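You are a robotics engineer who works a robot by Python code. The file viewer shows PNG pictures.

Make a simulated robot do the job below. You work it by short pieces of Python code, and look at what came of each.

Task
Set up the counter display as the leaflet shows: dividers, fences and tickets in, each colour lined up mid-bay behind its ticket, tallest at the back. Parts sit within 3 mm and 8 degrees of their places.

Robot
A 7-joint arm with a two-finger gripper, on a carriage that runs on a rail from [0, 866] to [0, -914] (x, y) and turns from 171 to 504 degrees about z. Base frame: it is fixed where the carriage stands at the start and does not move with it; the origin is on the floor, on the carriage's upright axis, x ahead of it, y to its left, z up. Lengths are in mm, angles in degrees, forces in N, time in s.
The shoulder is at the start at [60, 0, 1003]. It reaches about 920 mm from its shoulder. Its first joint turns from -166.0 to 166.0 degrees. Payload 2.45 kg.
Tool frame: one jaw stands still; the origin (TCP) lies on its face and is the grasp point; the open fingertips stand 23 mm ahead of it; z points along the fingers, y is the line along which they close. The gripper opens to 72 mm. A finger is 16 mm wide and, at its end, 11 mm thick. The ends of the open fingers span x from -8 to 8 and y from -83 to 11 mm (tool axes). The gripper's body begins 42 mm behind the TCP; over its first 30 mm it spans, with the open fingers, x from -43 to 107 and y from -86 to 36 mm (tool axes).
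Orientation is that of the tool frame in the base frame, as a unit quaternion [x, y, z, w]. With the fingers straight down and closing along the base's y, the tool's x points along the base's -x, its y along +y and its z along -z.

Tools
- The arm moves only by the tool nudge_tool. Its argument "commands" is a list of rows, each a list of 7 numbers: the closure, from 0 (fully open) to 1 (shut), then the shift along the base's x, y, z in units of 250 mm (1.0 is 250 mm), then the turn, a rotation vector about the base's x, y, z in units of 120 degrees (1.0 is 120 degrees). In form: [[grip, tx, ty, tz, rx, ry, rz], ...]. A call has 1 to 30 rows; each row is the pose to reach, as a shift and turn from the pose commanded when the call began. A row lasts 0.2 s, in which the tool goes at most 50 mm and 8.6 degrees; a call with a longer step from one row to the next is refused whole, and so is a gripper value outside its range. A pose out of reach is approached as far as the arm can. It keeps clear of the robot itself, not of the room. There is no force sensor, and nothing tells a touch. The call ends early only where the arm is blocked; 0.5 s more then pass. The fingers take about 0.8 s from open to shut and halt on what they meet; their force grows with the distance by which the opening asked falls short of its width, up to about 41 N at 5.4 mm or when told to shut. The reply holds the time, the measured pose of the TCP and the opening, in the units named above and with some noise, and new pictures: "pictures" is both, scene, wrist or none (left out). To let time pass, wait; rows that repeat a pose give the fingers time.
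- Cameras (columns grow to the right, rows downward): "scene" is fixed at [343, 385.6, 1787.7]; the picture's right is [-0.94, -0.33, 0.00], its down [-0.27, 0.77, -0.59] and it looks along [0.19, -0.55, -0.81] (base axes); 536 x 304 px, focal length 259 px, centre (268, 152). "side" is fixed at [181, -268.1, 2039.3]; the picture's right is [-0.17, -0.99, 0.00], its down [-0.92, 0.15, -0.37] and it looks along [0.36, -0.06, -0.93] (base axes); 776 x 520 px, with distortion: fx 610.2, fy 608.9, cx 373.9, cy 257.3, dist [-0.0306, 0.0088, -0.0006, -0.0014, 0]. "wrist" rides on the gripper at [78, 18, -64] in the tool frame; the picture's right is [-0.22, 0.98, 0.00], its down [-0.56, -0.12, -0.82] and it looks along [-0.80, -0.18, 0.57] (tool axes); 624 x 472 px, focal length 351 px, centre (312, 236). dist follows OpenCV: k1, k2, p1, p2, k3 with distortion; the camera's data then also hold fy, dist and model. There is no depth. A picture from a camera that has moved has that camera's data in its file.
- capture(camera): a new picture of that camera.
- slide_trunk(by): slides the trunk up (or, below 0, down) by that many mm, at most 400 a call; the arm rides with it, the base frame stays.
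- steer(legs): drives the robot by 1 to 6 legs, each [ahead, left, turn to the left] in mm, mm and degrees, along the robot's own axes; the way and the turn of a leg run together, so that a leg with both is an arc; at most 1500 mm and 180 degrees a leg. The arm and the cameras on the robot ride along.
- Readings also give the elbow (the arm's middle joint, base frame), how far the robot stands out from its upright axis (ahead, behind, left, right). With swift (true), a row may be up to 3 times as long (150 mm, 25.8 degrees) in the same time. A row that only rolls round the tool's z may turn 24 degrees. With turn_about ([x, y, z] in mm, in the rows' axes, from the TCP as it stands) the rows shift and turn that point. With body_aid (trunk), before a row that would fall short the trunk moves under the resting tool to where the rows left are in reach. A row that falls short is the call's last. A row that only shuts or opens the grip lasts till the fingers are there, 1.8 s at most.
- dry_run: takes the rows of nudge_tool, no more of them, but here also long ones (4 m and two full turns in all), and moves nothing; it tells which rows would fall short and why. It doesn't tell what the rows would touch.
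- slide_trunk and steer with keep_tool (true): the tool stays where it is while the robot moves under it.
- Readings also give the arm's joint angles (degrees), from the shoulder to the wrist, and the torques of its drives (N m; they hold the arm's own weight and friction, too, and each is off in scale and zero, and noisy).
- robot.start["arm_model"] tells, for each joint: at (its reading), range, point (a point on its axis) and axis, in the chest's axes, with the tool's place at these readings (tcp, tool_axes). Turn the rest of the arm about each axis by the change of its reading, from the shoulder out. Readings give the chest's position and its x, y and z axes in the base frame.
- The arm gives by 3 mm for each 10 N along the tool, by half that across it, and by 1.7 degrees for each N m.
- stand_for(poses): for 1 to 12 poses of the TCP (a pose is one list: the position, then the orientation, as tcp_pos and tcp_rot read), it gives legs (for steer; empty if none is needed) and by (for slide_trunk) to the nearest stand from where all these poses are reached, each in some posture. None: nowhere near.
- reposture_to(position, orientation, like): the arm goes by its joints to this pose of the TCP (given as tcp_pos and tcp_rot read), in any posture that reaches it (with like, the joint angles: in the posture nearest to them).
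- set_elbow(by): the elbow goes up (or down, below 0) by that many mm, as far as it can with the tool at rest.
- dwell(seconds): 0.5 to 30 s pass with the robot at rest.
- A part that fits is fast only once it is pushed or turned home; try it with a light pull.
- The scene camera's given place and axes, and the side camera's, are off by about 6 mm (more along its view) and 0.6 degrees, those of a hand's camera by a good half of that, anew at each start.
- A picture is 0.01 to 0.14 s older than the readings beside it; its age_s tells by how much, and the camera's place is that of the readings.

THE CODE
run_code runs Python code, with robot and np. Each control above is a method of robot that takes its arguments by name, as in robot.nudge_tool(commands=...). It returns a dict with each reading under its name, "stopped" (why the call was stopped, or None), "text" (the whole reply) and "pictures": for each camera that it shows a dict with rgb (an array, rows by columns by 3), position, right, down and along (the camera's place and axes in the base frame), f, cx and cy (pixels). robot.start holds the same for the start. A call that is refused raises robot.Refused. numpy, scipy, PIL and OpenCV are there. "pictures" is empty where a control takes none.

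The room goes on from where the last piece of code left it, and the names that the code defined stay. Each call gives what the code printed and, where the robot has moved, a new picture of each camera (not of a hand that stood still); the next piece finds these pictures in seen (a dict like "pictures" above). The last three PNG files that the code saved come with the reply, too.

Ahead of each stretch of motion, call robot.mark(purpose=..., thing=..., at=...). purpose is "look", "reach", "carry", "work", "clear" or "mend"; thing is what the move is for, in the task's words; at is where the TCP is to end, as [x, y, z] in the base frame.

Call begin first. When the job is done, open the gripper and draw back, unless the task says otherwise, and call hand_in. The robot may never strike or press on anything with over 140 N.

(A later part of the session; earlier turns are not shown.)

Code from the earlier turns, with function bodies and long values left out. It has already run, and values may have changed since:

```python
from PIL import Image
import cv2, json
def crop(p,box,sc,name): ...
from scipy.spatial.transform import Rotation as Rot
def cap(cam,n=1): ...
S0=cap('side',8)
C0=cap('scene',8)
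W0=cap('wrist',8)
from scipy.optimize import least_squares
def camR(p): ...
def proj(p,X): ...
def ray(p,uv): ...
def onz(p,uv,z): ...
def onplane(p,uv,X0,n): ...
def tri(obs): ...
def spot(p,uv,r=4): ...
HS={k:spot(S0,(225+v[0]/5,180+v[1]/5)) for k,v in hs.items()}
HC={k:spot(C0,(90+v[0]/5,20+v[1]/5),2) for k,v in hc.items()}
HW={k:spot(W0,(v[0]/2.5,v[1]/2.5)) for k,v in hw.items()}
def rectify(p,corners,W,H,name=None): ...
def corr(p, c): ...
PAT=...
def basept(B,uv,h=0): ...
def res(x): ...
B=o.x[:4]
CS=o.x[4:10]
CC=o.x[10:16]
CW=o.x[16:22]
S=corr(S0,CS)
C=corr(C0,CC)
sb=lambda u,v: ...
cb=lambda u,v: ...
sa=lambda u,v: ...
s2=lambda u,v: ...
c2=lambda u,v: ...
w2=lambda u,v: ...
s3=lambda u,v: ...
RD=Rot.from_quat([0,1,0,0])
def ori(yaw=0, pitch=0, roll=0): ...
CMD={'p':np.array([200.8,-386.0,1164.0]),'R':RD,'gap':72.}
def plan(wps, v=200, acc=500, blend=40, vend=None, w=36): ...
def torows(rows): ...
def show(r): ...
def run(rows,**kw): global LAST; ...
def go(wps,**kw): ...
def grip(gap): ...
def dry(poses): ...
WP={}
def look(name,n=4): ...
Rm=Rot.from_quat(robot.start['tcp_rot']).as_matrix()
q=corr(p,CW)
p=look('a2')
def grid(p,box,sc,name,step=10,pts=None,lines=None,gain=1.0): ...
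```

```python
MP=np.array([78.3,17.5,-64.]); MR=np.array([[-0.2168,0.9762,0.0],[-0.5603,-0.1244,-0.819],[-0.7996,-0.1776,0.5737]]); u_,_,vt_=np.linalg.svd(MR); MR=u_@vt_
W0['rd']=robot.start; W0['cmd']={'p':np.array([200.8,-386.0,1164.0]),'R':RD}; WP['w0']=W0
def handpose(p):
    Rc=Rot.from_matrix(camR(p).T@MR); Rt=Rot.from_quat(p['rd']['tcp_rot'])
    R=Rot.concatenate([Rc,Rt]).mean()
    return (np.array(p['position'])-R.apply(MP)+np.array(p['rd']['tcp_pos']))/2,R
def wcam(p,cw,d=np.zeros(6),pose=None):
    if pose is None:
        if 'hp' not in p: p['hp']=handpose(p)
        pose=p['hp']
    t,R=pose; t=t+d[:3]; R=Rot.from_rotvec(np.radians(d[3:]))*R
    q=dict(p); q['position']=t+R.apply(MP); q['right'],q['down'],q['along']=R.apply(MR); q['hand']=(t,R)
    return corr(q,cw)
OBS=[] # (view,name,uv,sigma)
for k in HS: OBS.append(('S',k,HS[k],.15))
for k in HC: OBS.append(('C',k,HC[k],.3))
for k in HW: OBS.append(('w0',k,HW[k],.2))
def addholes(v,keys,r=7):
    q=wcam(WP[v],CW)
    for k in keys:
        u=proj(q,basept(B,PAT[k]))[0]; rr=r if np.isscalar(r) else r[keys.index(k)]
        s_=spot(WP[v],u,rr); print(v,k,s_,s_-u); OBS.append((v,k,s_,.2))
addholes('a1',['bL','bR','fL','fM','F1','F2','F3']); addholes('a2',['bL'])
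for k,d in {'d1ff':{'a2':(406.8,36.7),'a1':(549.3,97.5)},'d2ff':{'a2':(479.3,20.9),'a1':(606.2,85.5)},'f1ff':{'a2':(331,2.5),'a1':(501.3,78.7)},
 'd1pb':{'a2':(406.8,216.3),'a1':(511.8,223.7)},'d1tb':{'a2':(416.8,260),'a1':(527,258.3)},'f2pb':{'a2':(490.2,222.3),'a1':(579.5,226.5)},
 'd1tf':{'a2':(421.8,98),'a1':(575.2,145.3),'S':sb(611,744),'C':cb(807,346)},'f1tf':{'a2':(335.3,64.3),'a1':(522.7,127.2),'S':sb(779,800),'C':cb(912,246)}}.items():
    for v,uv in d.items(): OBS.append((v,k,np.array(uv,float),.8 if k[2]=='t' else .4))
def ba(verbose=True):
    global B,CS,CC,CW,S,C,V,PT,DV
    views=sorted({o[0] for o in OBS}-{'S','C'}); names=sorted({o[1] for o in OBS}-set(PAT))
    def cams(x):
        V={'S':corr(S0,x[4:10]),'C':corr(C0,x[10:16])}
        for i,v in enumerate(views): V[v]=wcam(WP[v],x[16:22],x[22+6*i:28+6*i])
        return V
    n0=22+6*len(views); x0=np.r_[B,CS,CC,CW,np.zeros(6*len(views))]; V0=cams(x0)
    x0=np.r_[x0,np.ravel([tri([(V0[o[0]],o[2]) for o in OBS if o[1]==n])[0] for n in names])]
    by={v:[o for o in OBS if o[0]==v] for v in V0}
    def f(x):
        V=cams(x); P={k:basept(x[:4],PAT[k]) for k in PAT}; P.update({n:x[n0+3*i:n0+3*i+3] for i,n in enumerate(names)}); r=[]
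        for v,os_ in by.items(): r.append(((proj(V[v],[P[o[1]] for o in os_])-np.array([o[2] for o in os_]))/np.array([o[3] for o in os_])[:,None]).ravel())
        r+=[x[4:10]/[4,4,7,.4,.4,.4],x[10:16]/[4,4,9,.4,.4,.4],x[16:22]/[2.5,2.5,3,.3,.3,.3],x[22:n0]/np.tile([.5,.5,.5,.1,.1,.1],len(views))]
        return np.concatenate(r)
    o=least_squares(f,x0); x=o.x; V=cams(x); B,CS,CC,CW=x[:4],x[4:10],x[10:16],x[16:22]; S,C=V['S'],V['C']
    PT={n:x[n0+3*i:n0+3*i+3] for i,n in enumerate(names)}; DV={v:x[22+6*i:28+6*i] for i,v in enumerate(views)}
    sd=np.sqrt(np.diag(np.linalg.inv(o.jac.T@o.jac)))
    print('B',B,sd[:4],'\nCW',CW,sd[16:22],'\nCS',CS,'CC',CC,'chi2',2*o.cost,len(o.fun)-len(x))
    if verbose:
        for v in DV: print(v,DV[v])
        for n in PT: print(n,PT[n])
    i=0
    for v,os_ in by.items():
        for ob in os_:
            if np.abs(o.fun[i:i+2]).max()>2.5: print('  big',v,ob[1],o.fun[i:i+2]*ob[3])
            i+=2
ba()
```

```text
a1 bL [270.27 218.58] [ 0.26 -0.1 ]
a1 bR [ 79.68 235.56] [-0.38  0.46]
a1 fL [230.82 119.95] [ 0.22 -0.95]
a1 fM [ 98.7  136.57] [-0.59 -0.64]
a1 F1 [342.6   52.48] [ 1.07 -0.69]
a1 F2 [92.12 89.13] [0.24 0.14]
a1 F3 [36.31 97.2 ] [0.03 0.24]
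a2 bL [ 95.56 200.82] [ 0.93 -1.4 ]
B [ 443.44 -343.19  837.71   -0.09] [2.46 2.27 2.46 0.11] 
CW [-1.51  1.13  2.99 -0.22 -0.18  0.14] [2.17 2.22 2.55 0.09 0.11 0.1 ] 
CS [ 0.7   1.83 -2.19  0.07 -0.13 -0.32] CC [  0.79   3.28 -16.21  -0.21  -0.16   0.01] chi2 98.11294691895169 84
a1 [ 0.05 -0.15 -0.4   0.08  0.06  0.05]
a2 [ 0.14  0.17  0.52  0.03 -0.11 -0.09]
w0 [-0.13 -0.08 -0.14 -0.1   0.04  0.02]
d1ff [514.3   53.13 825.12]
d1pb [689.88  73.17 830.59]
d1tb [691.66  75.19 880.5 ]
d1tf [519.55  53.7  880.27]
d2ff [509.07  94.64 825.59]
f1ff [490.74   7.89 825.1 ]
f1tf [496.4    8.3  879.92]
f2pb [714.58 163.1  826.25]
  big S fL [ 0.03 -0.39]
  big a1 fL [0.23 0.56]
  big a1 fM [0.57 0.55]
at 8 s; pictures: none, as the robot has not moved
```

```python
def toolcam(cw):
    q=dict(W0); q['position']=MP.copy(); q['right'],q['down'],q['along']=MR; return corr(q,cw)
T=toolcam(CW)
def fp(g): return proj(T,[(8,0,23),(-8,0,23),(8,11,23),(8,-g,23),(-8,-g,23)])
grid(WP['a2'],(190,130,390,360),6,'a.png',gain=2,pts=fp(22.4))
grid(W0,(0,160,150,380),6,'b.png',gain=2,pts=fp(71.9))
grid(WP['a1'],(160,140,260,360),6,'c.png',gain=2,pts=fp(30.5))
print(fp(22.4),fp(71.9),fp(30.5))
```

```text
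[[311.76 132.76]
 [322.2  170.15]
 [347.9  126.12]
 [242.21 145.55]
 [259.55 180.37]] [[311.76 132.76]
 [322.2  170.15]
 [347.9  126.12]
 [105.32 170.72]
 [134.78 200.73]] [[311.76 132.76]
 [322.2  170.15]
 [347.9  126.12]
 [218.31 149.95]
 [237.9  183.91]]
at 8 s; pictures: a.png, b.png, c.png
```

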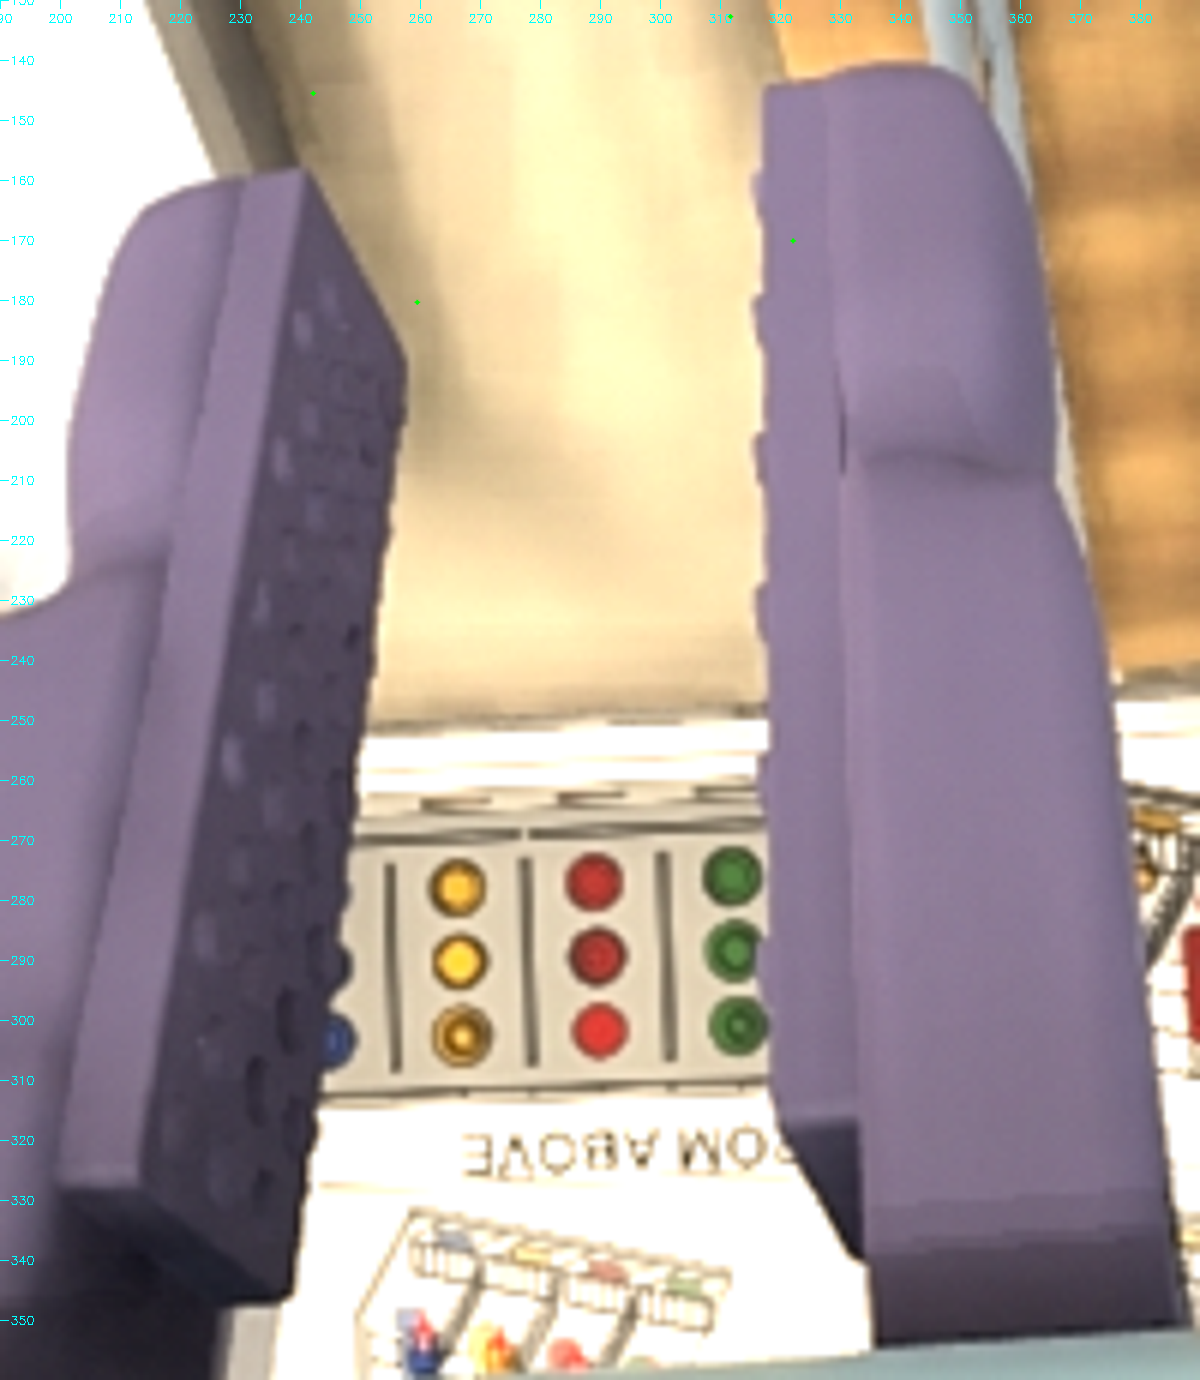

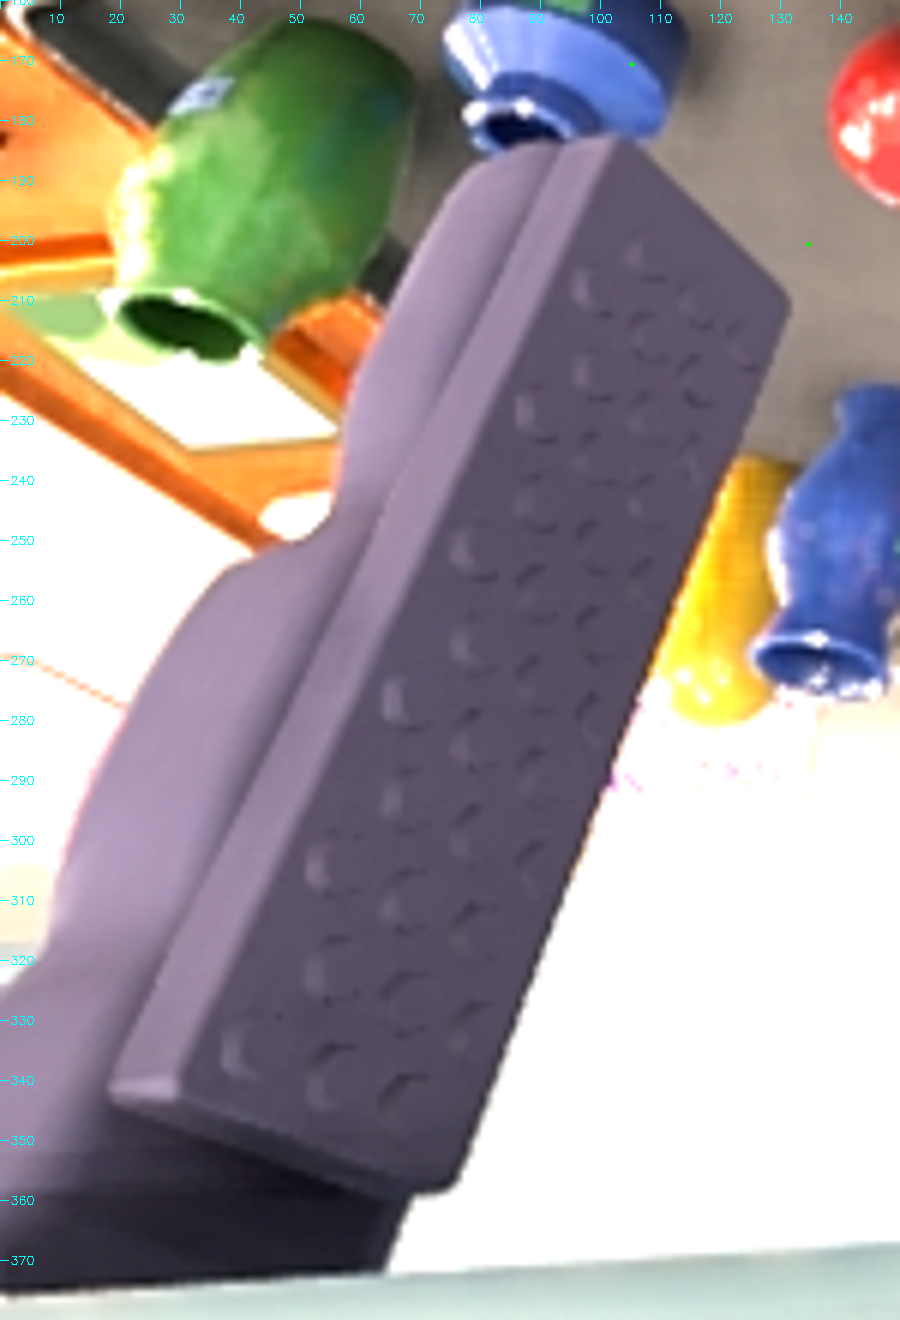

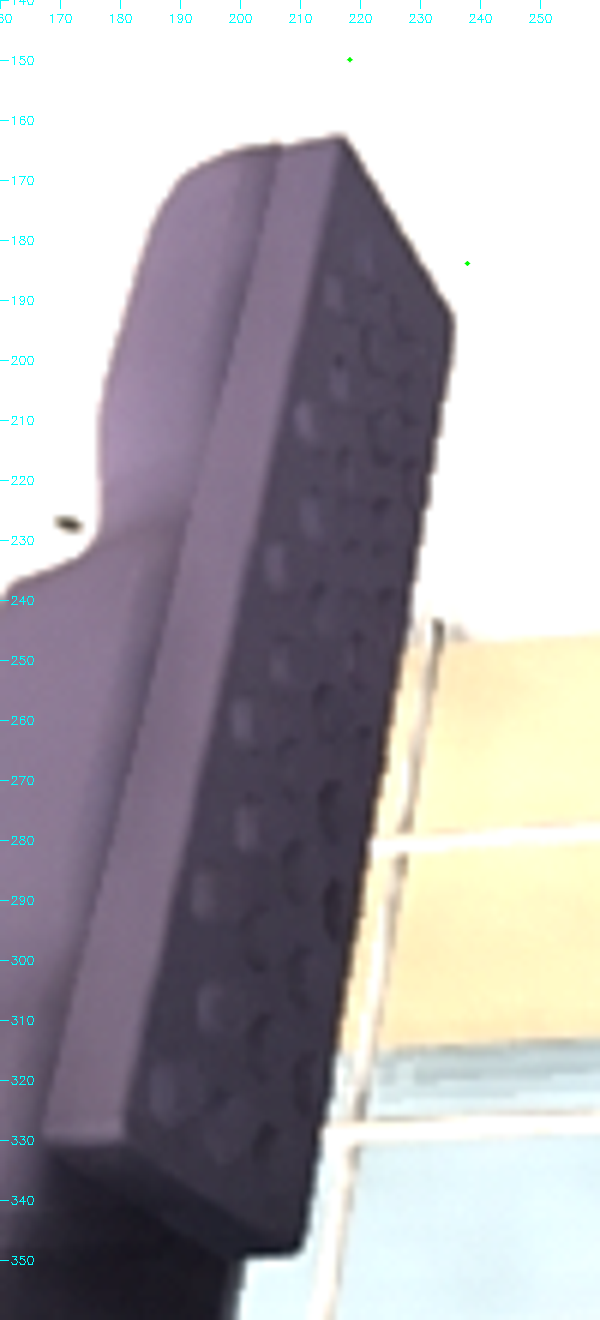

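```python
FO={22.4:[(240.7,157.6),(258,189.8),(212.5,327),(238.5,347)],30.5:[(217.2,162.0),(236,193),(180.3,329.5),(210,349)],71.9:[(103.3,182.3),(132.2,210.3),(29.5,342.5),(76,359)]}
T=toolcam(np.r_[0,0,0,CW[3:]])
def f(x):
    xn,xf,zt,zr,ym,yf=x; r=[]
    for g,uv in FO.items(): r+=list((proj(T,[(xn,ym-g,zt),(xf,ym-g,zt),(xn,ym-g,zr),(xf,ym-g,zr)])-uv).ravel())
    r+=list((proj(T,[(xn,yf,zt),(xn,yf,zr)])-[(317.3,143.9),(319.5,317)]).ravel())
    return r
o=least_squares(f,[8,-8,23,-23,0,0]); print(o.x,o.fun)
print(T['position'], toolcam(CW)['position'])
```

```text
[  8.92  -6.3   18.78 -35.79   1.39   3.45] [ 0.15  0.1  -0.38  0.09  0.21 -0.44  0.5   0.12 -0.32 -0.05 -0.19  0.33 -0.36 -0.13  0.14  0.23  0.3  -0.26 -0.21 -0.55  0.06 -0.23 -0.15  0.06
  0.    0.25  0.06  0.4 ]
[ 78.3  17.5 -64. ] [ 75.61  15.36 -63.21]
at 8 s; pictures: none, as the robot has not moved
```

```python
import inspect
CPRI=np.array([77.0,15.1,-60.8]); CSD=np.array([.4,.3,1.2])
def ba(verbose=True):
    global B,CS,CC,CW,S,C,V,PT,DV,T
    views=sorted({o[0] for o in OBS}-{'S','C'}); names=sorted({o[1] for o in OBS}-set(PAT))
    def cams(x):
        V={'S':corr(S0,x[4:10]),'C':corr(C0,x[10:16])}
        for i,v in enumerate(views): V[v]=wcam(WP[v],x[16:22],x[22+6*i:28+6*i])
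        return V
    n0=22+6*len(views); x0=np.r_[B,CS,CC,CW,np.zeros(6*len(views))]; V0=cams(x0)
    x0=np.r_[x0,np.ravel([tri([(V0[o[0]],o[2]) for o in OBS if o[1]==n])[0] for n in names])]
    by={v:[o for o in OBS if o[0]==v] for v in V0}
    def f(x):
        V=cams(x); P={k:basept(x[:4],PAT[k]) for k in PAT}; P.update({n:x[n0+3*i:n0+3*i+3] for i,n in enumerate(names)}); r=[]
        for v,os_ in by.items(): r.append(((proj(V[v],[P[o[1]] for o in os_])-np.array([o[2] for o in os_]))/np.array([o[3] for o in os_])[:,None]).ravel())
        r+=[x[4:10]/[4,4,7,.4,.4,.4],x[10:16]/[4,4,9,.4,.4,.4],(MP+MR.T@x[16:19]-CPRI)/CSD,x[19:22]/.3,x[22:n0]/np.tile([.5,.5,.5,.1,.1,.1],len(views))]
        return np.concatenate(r)
    o=least_squares(f,x0); x=o.x; V=cams(x); B,CS,CC,CW=x[:4],x[4:10],x[10:16],x[16:22]; S,C=V['S'],V['C']; T=toolcam(CW)
    PT={n:x[n0+3*i:n0+3*i+3] for i,n in enumerate(names)}; DV={v:x[22+6*i:28+6*i] for i,v in enumerate(views)}
    sd=np.sqrt(np.diag(np.linalg.inv(o.jac.T@o.jac)))
    print('B',B,sd[:4],'\nCW',CW,sd[16:22],T['position'],'\nCS',CS,'CC',CC,'chi2',2*o.cost,len(o.fun)-len(x))
    if verbose:
        for v in DV: print(v,DV[v], 'hand-cmd',V[v]['hand'][0]-WP[v]['cmd']['p'],np.degrees((V[v]['hand'][1]*WP[v]['cmd']['R'].inv()).as_rotvec()))
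        for n in PT: print(n,PT[n])
    i=0
    for v,os_ in by.items():
        for ob in os_:
            if np.abs(o.fun[i:i+2]).max()>2.5: print('  big',v,ob[1],o.fun[i:i+2]*ob[3])
            i+=2
ba()
# wire bases on d1 foot in a2
zf=PT['d1ff'][2]
for uv in [(406.8,36.7),(399.6,38),(414.3,35.3),(406.8,39),(406.7,67),(406.9,95.2),(407,119.5),(406.8,216.3),(403.8,218.5)]: print(uv,onz(V['a2'],uv,zf))
for uv in [(479.3,20.9),(471.5,22.5),(487.3,19.5),(475,53.5),(470.3,83.3),(466.3,109),(455,185),(452.3,200),(450.3,210.3),(446,213.5)]: print(uv,onz(V['a2'],uv,zf))
```

```text
B [ 442.11 -343.61  835.37   -0.1 ] [0.72 0.62 1.27 0.11] 
CW [-2.07 -1.52  3.33 -0.22 -0.19  0.14] [0.3  0.99 0.75 0.09 0.1  0.09] [ 76.94  15.07 -60.85] 
CS [ 0.99  2.74 -0.44  0.02 -0.12 -0.31] CC [  1.2    3.54 -15.    -0.27  -0.12   0.  ] chi2 97.33450004772871 84
a1 [ 0.07 -0.15 -0.4   0.08  0.06  0.05] hand-cmd [0.68 0.83 0.39] [-0.24  0.2   0.21]
a2 [ 0.15  0.2   0.53  0.03 -0.11 -0.09] hand-cmd [0.34 0.42 0.7 ] [-0.19 -0.12 -0.01]
w0 [-0.14 -0.11 -0.13 -0.1   0.04  0.01] hand-cmd [-0.08  0.27 -0.47] [-0.03  0.02 -0.01]
d1ff [513.04  52.69 822.8 ]
d1pb [688.63  72.7  828.26]
d1tb [690.4   74.71 878.17]
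d1tf [518.32  53.28 877.9 ]
d2ff [507.82  94.2  823.27]
f1ff [489.48   7.45 822.77]
f1tf [495.14   7.87 877.57]
f2pb [713.37 162.63 823.91]
  big S fL [ 0.03 -0.39]
  big a1 fL [0.23 0.57]
  big a1 fM [0.57 0.55]
(406.8, 36.7) [512.98  52.71 822.8 ]
(399.6, 38) [513.33  48.39 822.8 ]
(414.3, 35.3) [512.59  57.18 822.8 ]
(406.8, 39) [514.38  52.88 822.8 ]
(406.7, 67) [532.6   54.97 822.8 ]
(406.9, 95.2) [553.67  57.61 822.8 ]
(407, 119.5) [574.47  60.15 822.8 ]
(406.8, 216.3) [695.5   74.34 822.8 ]
(403.8, 218.5) [699.    71.68 822.8 ]
(479.3, 20.9) [508.04  94.39 822.8 ]
(471.5, 22.5) [508.5   90.03 822.8 ]
(487.3, 19.5) [507.71  98.86 822.8 ]
(475, 53.5) [527.83  97.27 822.8 ]
(470.3, 83.3) [548.72  99.8  822.8 ]
(466.3, 109) [569.44 102.34 822.8 ]
(455, 185) [651.97 112.97 822.8 ]
(452.3, 200) [673.53 115.29 822.8 ]
(450.3, 210.3) [689.72 116.89 822.8 ]
(446, 213.5) [694.64 113.68 822.8 ]
at 8 s; pictures: none, as the robot has not moved
```

```python
for n,(a,b) in {'d3':((235,932),(152,347)),'f2':((398,990),(281,224)),'d2':((522,852),(429,268)),'d1':((672,812),(566,232)),'f1':((835,868),(688,115))}.items():
    A_=onz(S,sb(*a),823);B_=onz(S,sb(*b),823); d=B_-A_; print(n,(A_+B_)/2,np.linalg.norm(d),np.degrees(np.arctan2(d[1],d[0])))
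def partlines(c,yaw,L,H=57,R=None):
    # c: centre of the foot's top face
    R=R if R is not None else Rot.from_euler('z',yaw,degrees=True); h=L/2; w=4.5; q=h-3.2; 
    foot=[(-h,-w,0),(h,-w,0),(h,w,0),(-h,w,0),(-h,-w,0)]
    fr=[(-q,0,0),(-q,0,H-6),(-q+1.8,0,H-1.8),(-q+6,0,H),(q-6,0,H),(q-1.8,0,H-1.8),(q,0,H-6),(q,0,0)]
    return [R.apply(np.array(l,float))+c for l in (foot,fr)]
PARTS={'d1':([605.3,64.0,823],7.0,186),'d2':([600.4,105.8,823],7.0,186),'f1':([609.5,22.3,823],7.0,242),'f2':([596,147.6,823],7.0,242),'d3':([591,189.4,823],7.0,186)}
def ov(v,box,sc,name,gain=1.3):
    grid(V[v],box,sc,name,lines=[proj(V[v],l) for k in PARTS for l in partlines(np.array(PARTS[k][0]),*PARTS[k][1:])],gain=gain)
ov('a2',(310,0,624,280),4.5,'a.png'); ov('a1',(450,60,624,290),6,'b.png'); ov('S',(100,235,230,385),9,'c.png')
```

```text
d3 [589.87 189.32 823.  ] 185.1831331977418 6.898472893868746
f2 [594.8  146.64 823.  ] 243.7093628456624 6.769825165018886
d2 [601.27 106.07 823.  ] 186.85867475052876 6.4510388879539375
d1 [606.33  63.42 823.  ] 187.22034306355374 6.967775799449516
f1 [610.81  21.18 823.  ] 244.36797260990866 6.924064300345514
at 8 s; pictures: a.png, b.png, c.png
```

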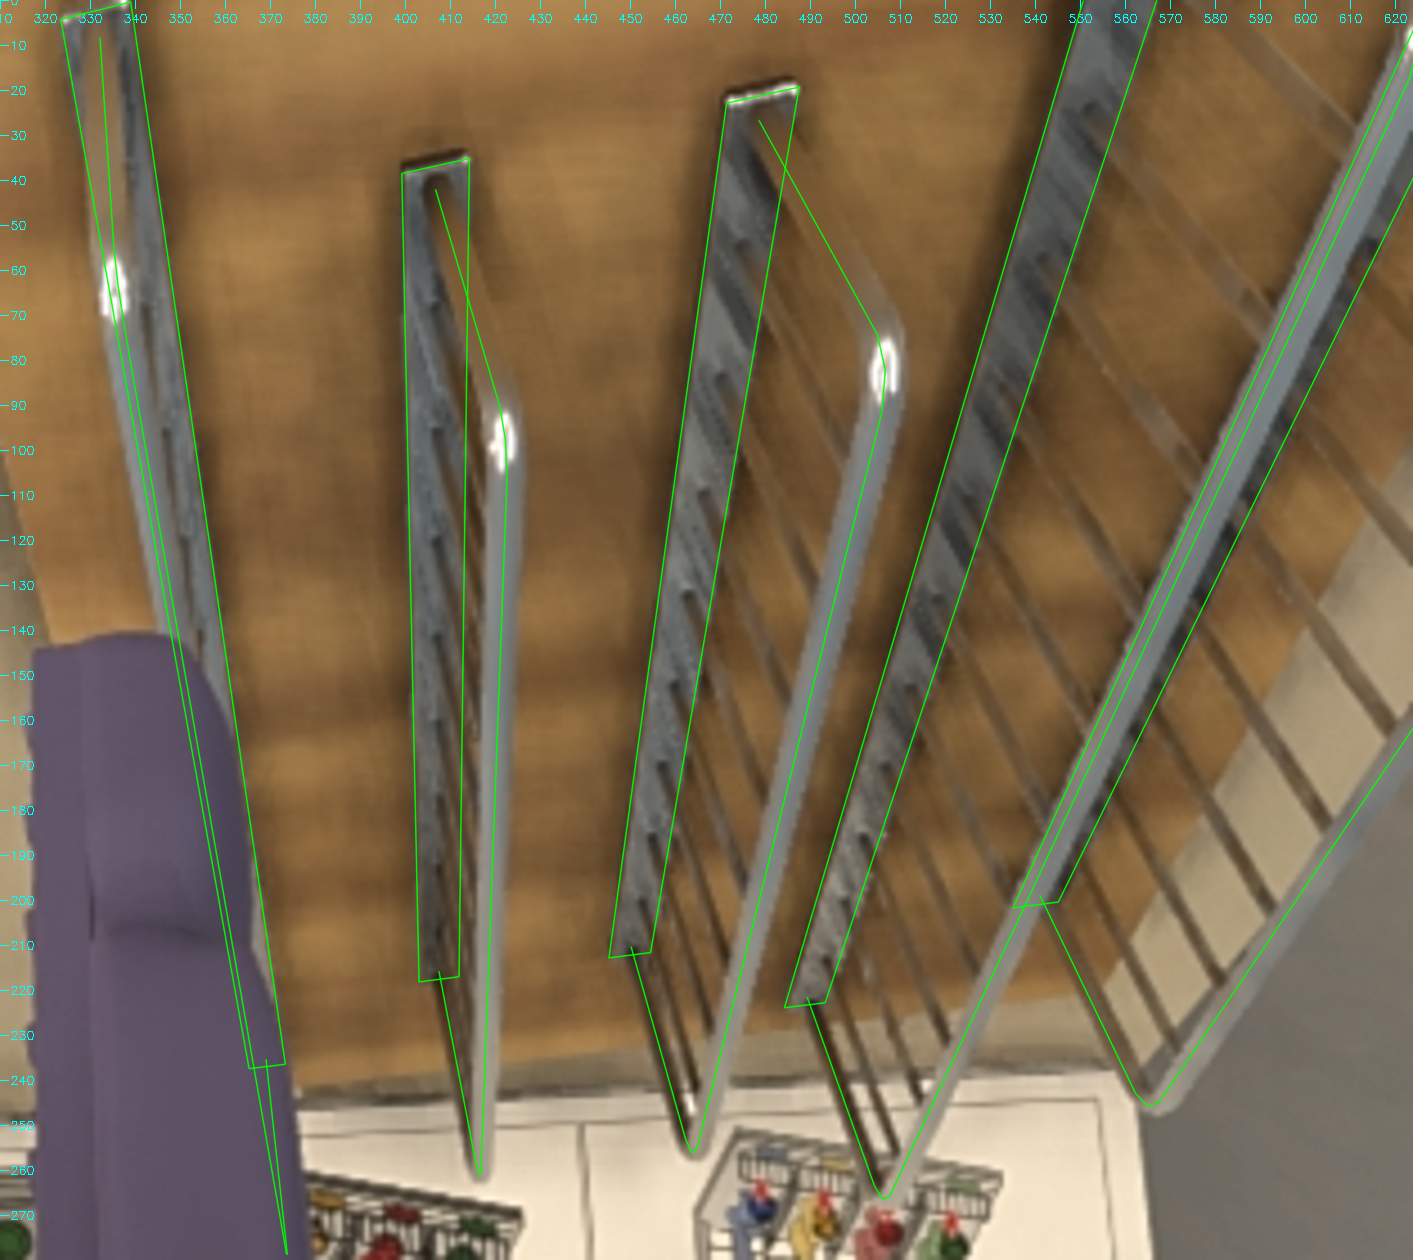

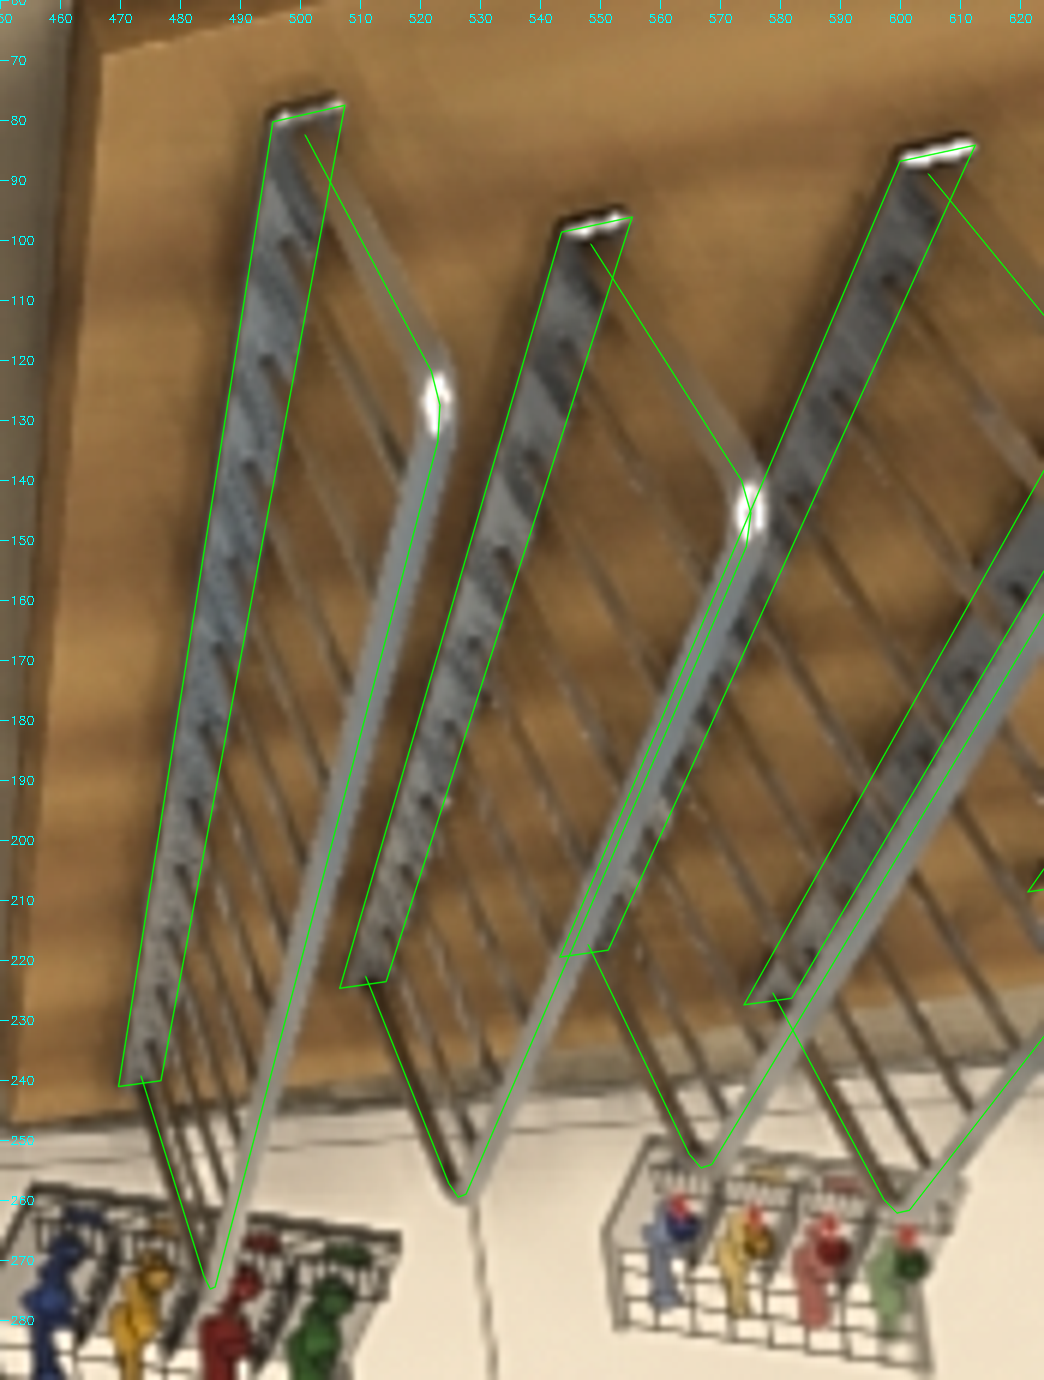

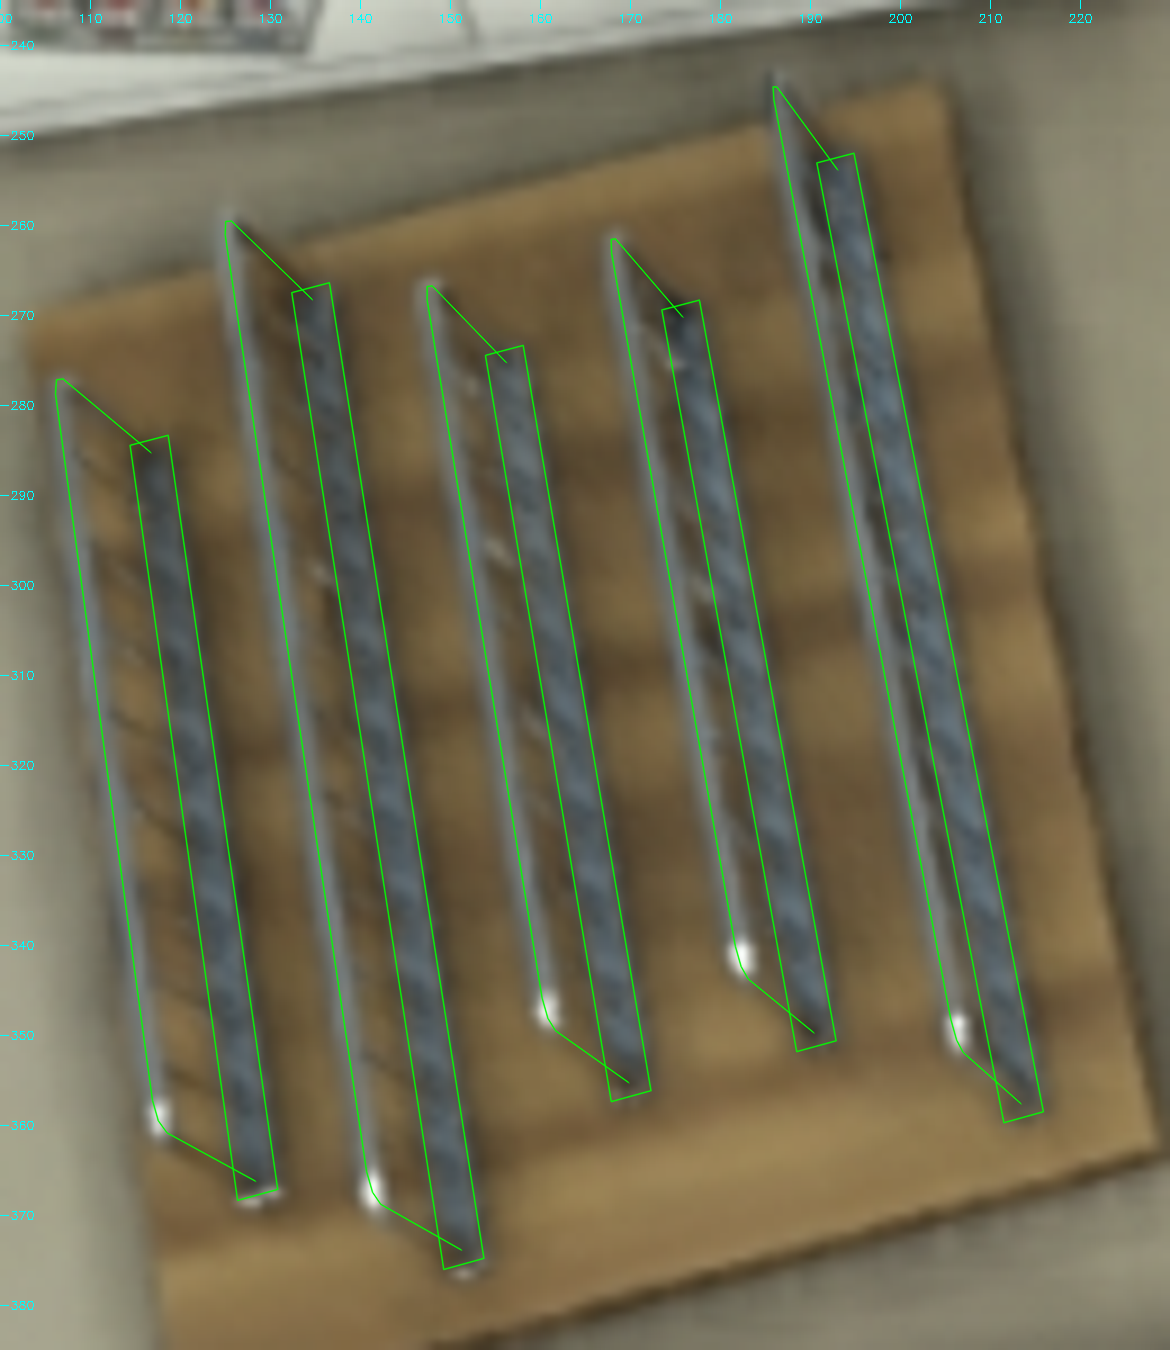

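```python
def dn(yaw): a=np.radians(yaw); return np.array([np.cos(a),np.sin(a),0]),np.array([-np.sin(a),np.cos(a),0])
Z=np.array([0,0,1.])
d,n=dn(7); c=np.array([605.4,64.0,823]); g=c-5*d+2.3*n+43*Z
robot.mark(purpose='reach',thing='first divider',at=g.round(1).tolist())
r=go([(g+7*n+75*Z,ori(7),22),(g+6*n+36*Z,None,None,120),(g+2.5*n+6*Z,None,None,70)],v=200,blend=35)
p=look('a3'); V['a3']=wcam(p,CW); ov('a3',(0,0,624,400),2.5,'a.png')
```

```text
t 11.4 tcp [599.3, 67.9, 871.1] err [-0.55 -0.25 -0.9 ] rot err [-0.22 -0.13  0.11] gap 22.4 stopped None
   q [9.3, 45.4, 25.2, 96.6, -39.7, 51.3, 7.8] tau [-0.87, -24.88, 2.86, -5.58, -0.08, -0.02, 0.09] elbow [373.8, -35.6, 1261.5]
at 11 s; pictures: scene, wrist, side, a.png
```

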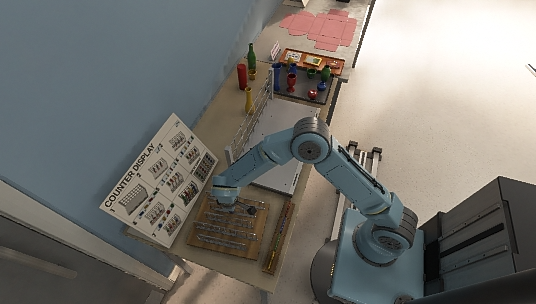

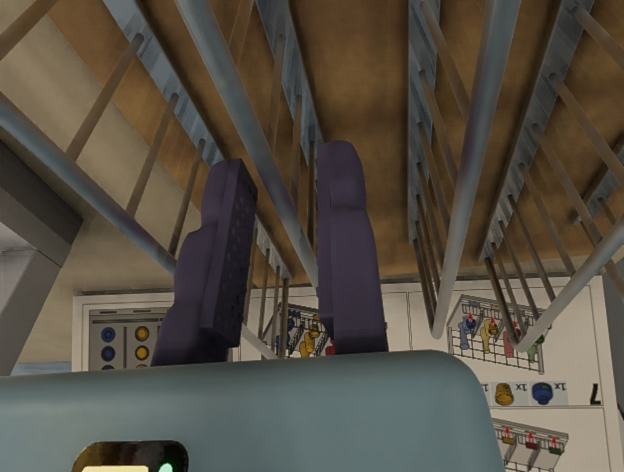

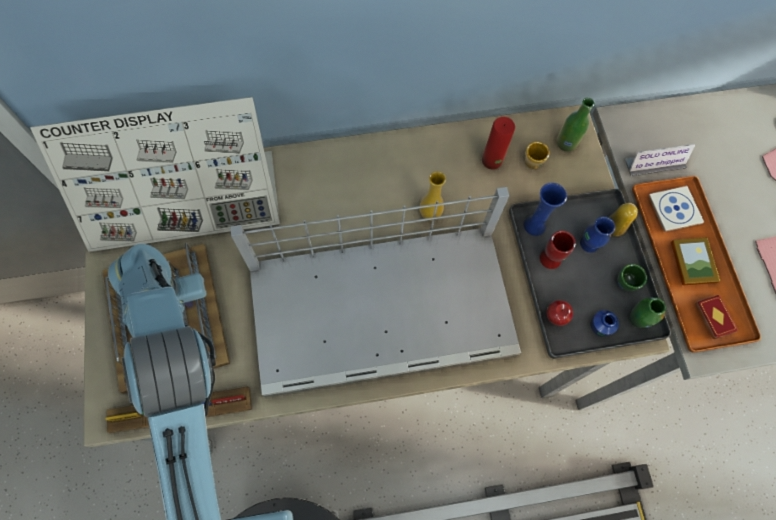

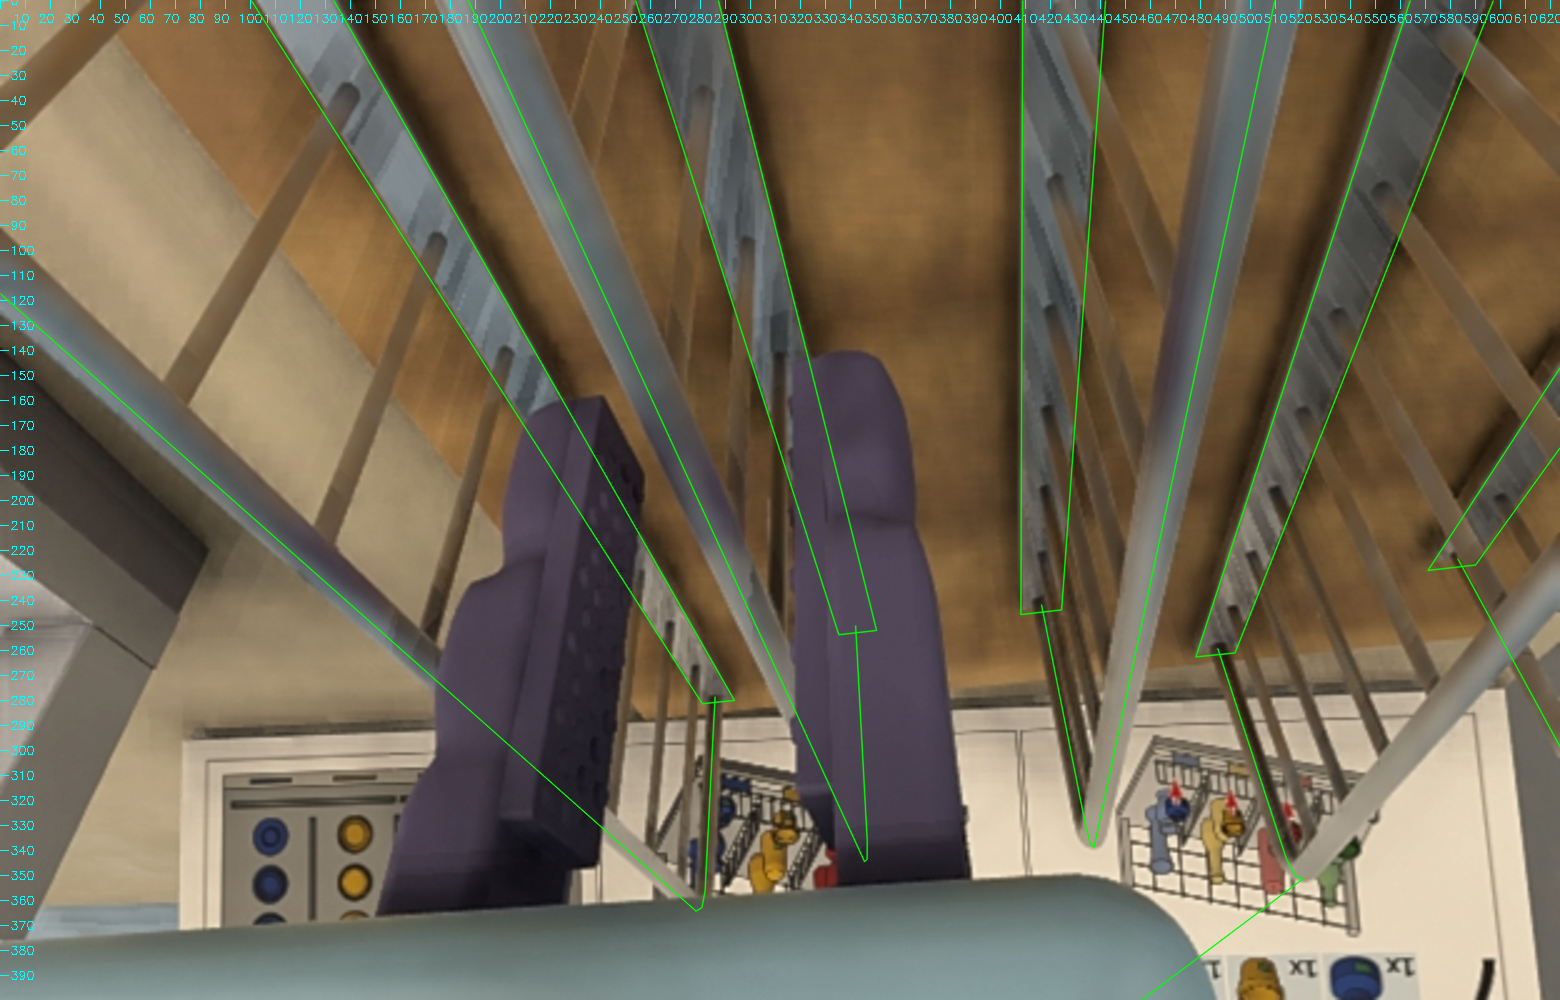

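```python
from scipy.ndimage import map_coordinates
def samp(p,uv):
    im=p['fl'] if 'fl' in p else p['rgb'].astype(float)
    return np.stack([map_coordinates(im[...,k],[uv[:,1]-.5,uv[:,0]-.5],order=1,mode='constant') for k in range(3)],-1)
def ortho(p,o,ax,ay,xr,yr,res=8):
    xs=np.arange(xr[0],xr[1],1/res)+.5/res; ys=np.arange(yr[0],yr[1],1/res)+.5/res
    X,Y=np.meshgrid(xs,ys); P=np.array(o,float)+X.reshape(-1,1)*np.array(ax,float)+Y.reshape(-1,1)*np.array(ay,float)
    return samp(p,proj(p,P)).reshape(len(ys),len(xs),3)
def orthoimg(p,o,ax,ay,xr,yr,res=8,gain=1.5,step=5,lx=(),ly=()):
    im=np.ascontiguousarray(np.clip(ortho(p,o,ax,ay,xr,yr,res)*gain,0,255).astype(np.uint8))
    for x in range(int(np.ceil(xr[0]/step))*step,int(xr[1]),step):
        X=int((x-xr[0])*res); cv2.line(im,(X,0),(X,8),(0,255,255),1); cv2.putText(im,str(x),(X-10,20),0,.38,(0,255,255),1)
    for y in range(int(np.ceil(yr[0]/step))*step,int(yr[1]),step):
        Y=int((y-yr[0])*res); cv2.line(im,(0,Y),(8,Y),(0,255,255),1); cv2.putText(im,str(y),(10,Y+4),0,.38,(0,255,255),1)
    for x in lx:
        X=int((x-xr[0])*res); im[::4,X]=(0,255,0)
    for y in ly:
        Y=int((y-yr[0])*res); im[Y,::4]=(0,255,0)
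    return im
def tv(p):
    q=dict(T); q['rgb']=p['rgb']; q['fl']=p['fl']; return q
def save(ims,name,axis=0): Image.fromarray(np.concatenate(ims,axis)).save(name)
t,R=V['a3']['hand']; print(R.inv().apply(c-t),R.inv().apply(c+55.5*Z-t))
zc=R.inv().apply(c-t)[2]
q=tv(WP['a3'])
save([orthoimg(q,(0,0,zc),(1,0,0),(0,1,0),(-30,62),(-20,10),14),orthoimg(q,(0,0,zc-55.5),(1,0,0),(0,1,0),(-30,62),(-20,10),14)],'a.png')
```

```text
[-5.68 -5.67 48.95] [-5.74 -5.89 -6.55]
at 11 s; pictures: a.png
```

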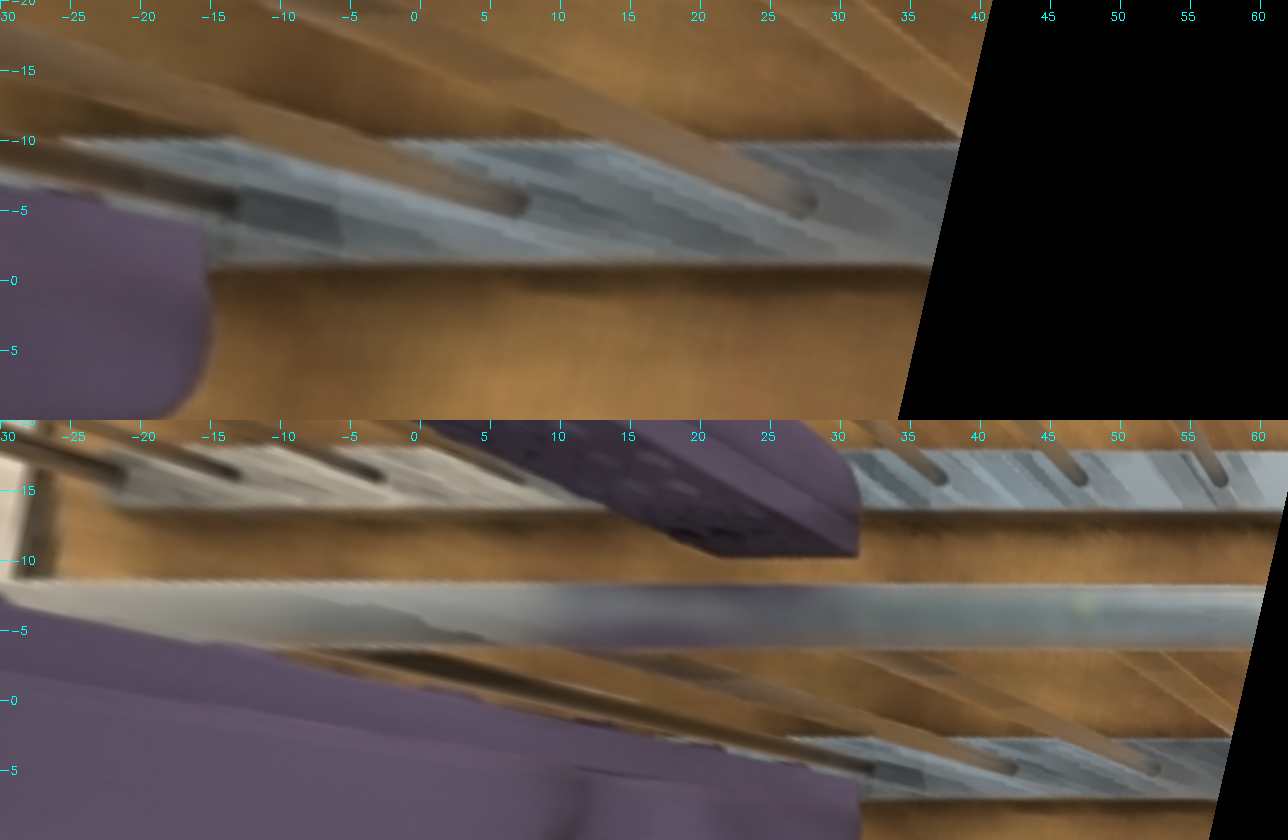

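```python
ims=[]
for k,vs in (('d1',['a1','a2','a3']),('d2',['a2','a3']),('f1',['a1','a3']),('f2',['a2','a3'])):
    cc=np.array(PARTS[k][0])
    for v in vs:
        im=orthoimg(V[v],cc,d,-n,(-128,128),(-9,9),6,gain=1.6,step=10,lx=[0]); cv2.putText(im,k+v,(40,100),0,.5,(255,255,255),1); ims.append(im)
save(ims,'a.png')
```

```text
at 11 s; pictures: a.png
```

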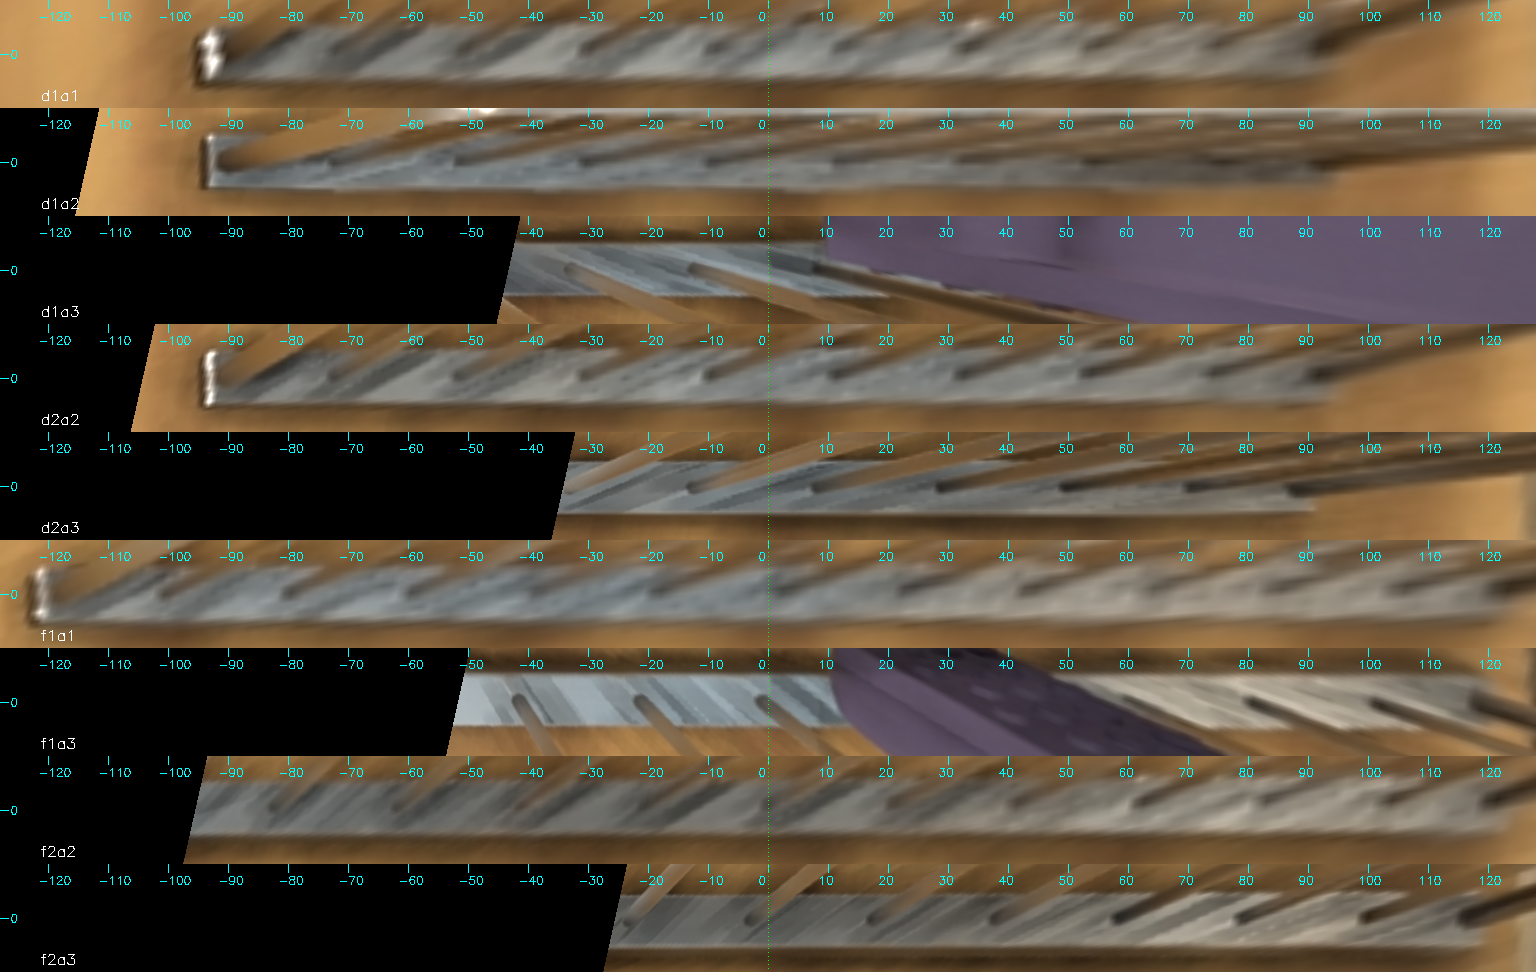

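```python
g=CMD['p']-4.2*n-6*Z
rows=plan([(g,None,14)],v=40)+[(g,CMD['R'],0)]
r=run(rows)
p=look('a4'); q=tv(p)
save([orthoimg(q,(0,0,zc-6),(1,0,0),(0,1,0),(-30,62),(-20,10),14),orthoimg(q,(0,0,zc-6-55.5),(1,0,0),(0,1,0),(-30,62),(-20,10),14)],'a.png')
```

```text
t 16.9 tcp [600.9, 64.6, 866.3] err [0.54 0.61 0.3 ] rot err [-0.23 -0.01  0.11] gap 4.5 stopped None
   q [9.5, 45.9, 24.8, 96.8, -39.7, 50.3, 7.9] tau [-0.85, -25.76, 3.14, -5.78, -0.03, -0.09, 0.08] elbow [372.3, -31.5, 1261.9]
at 17 s; pictures: scene, wrist, side, a.png
```

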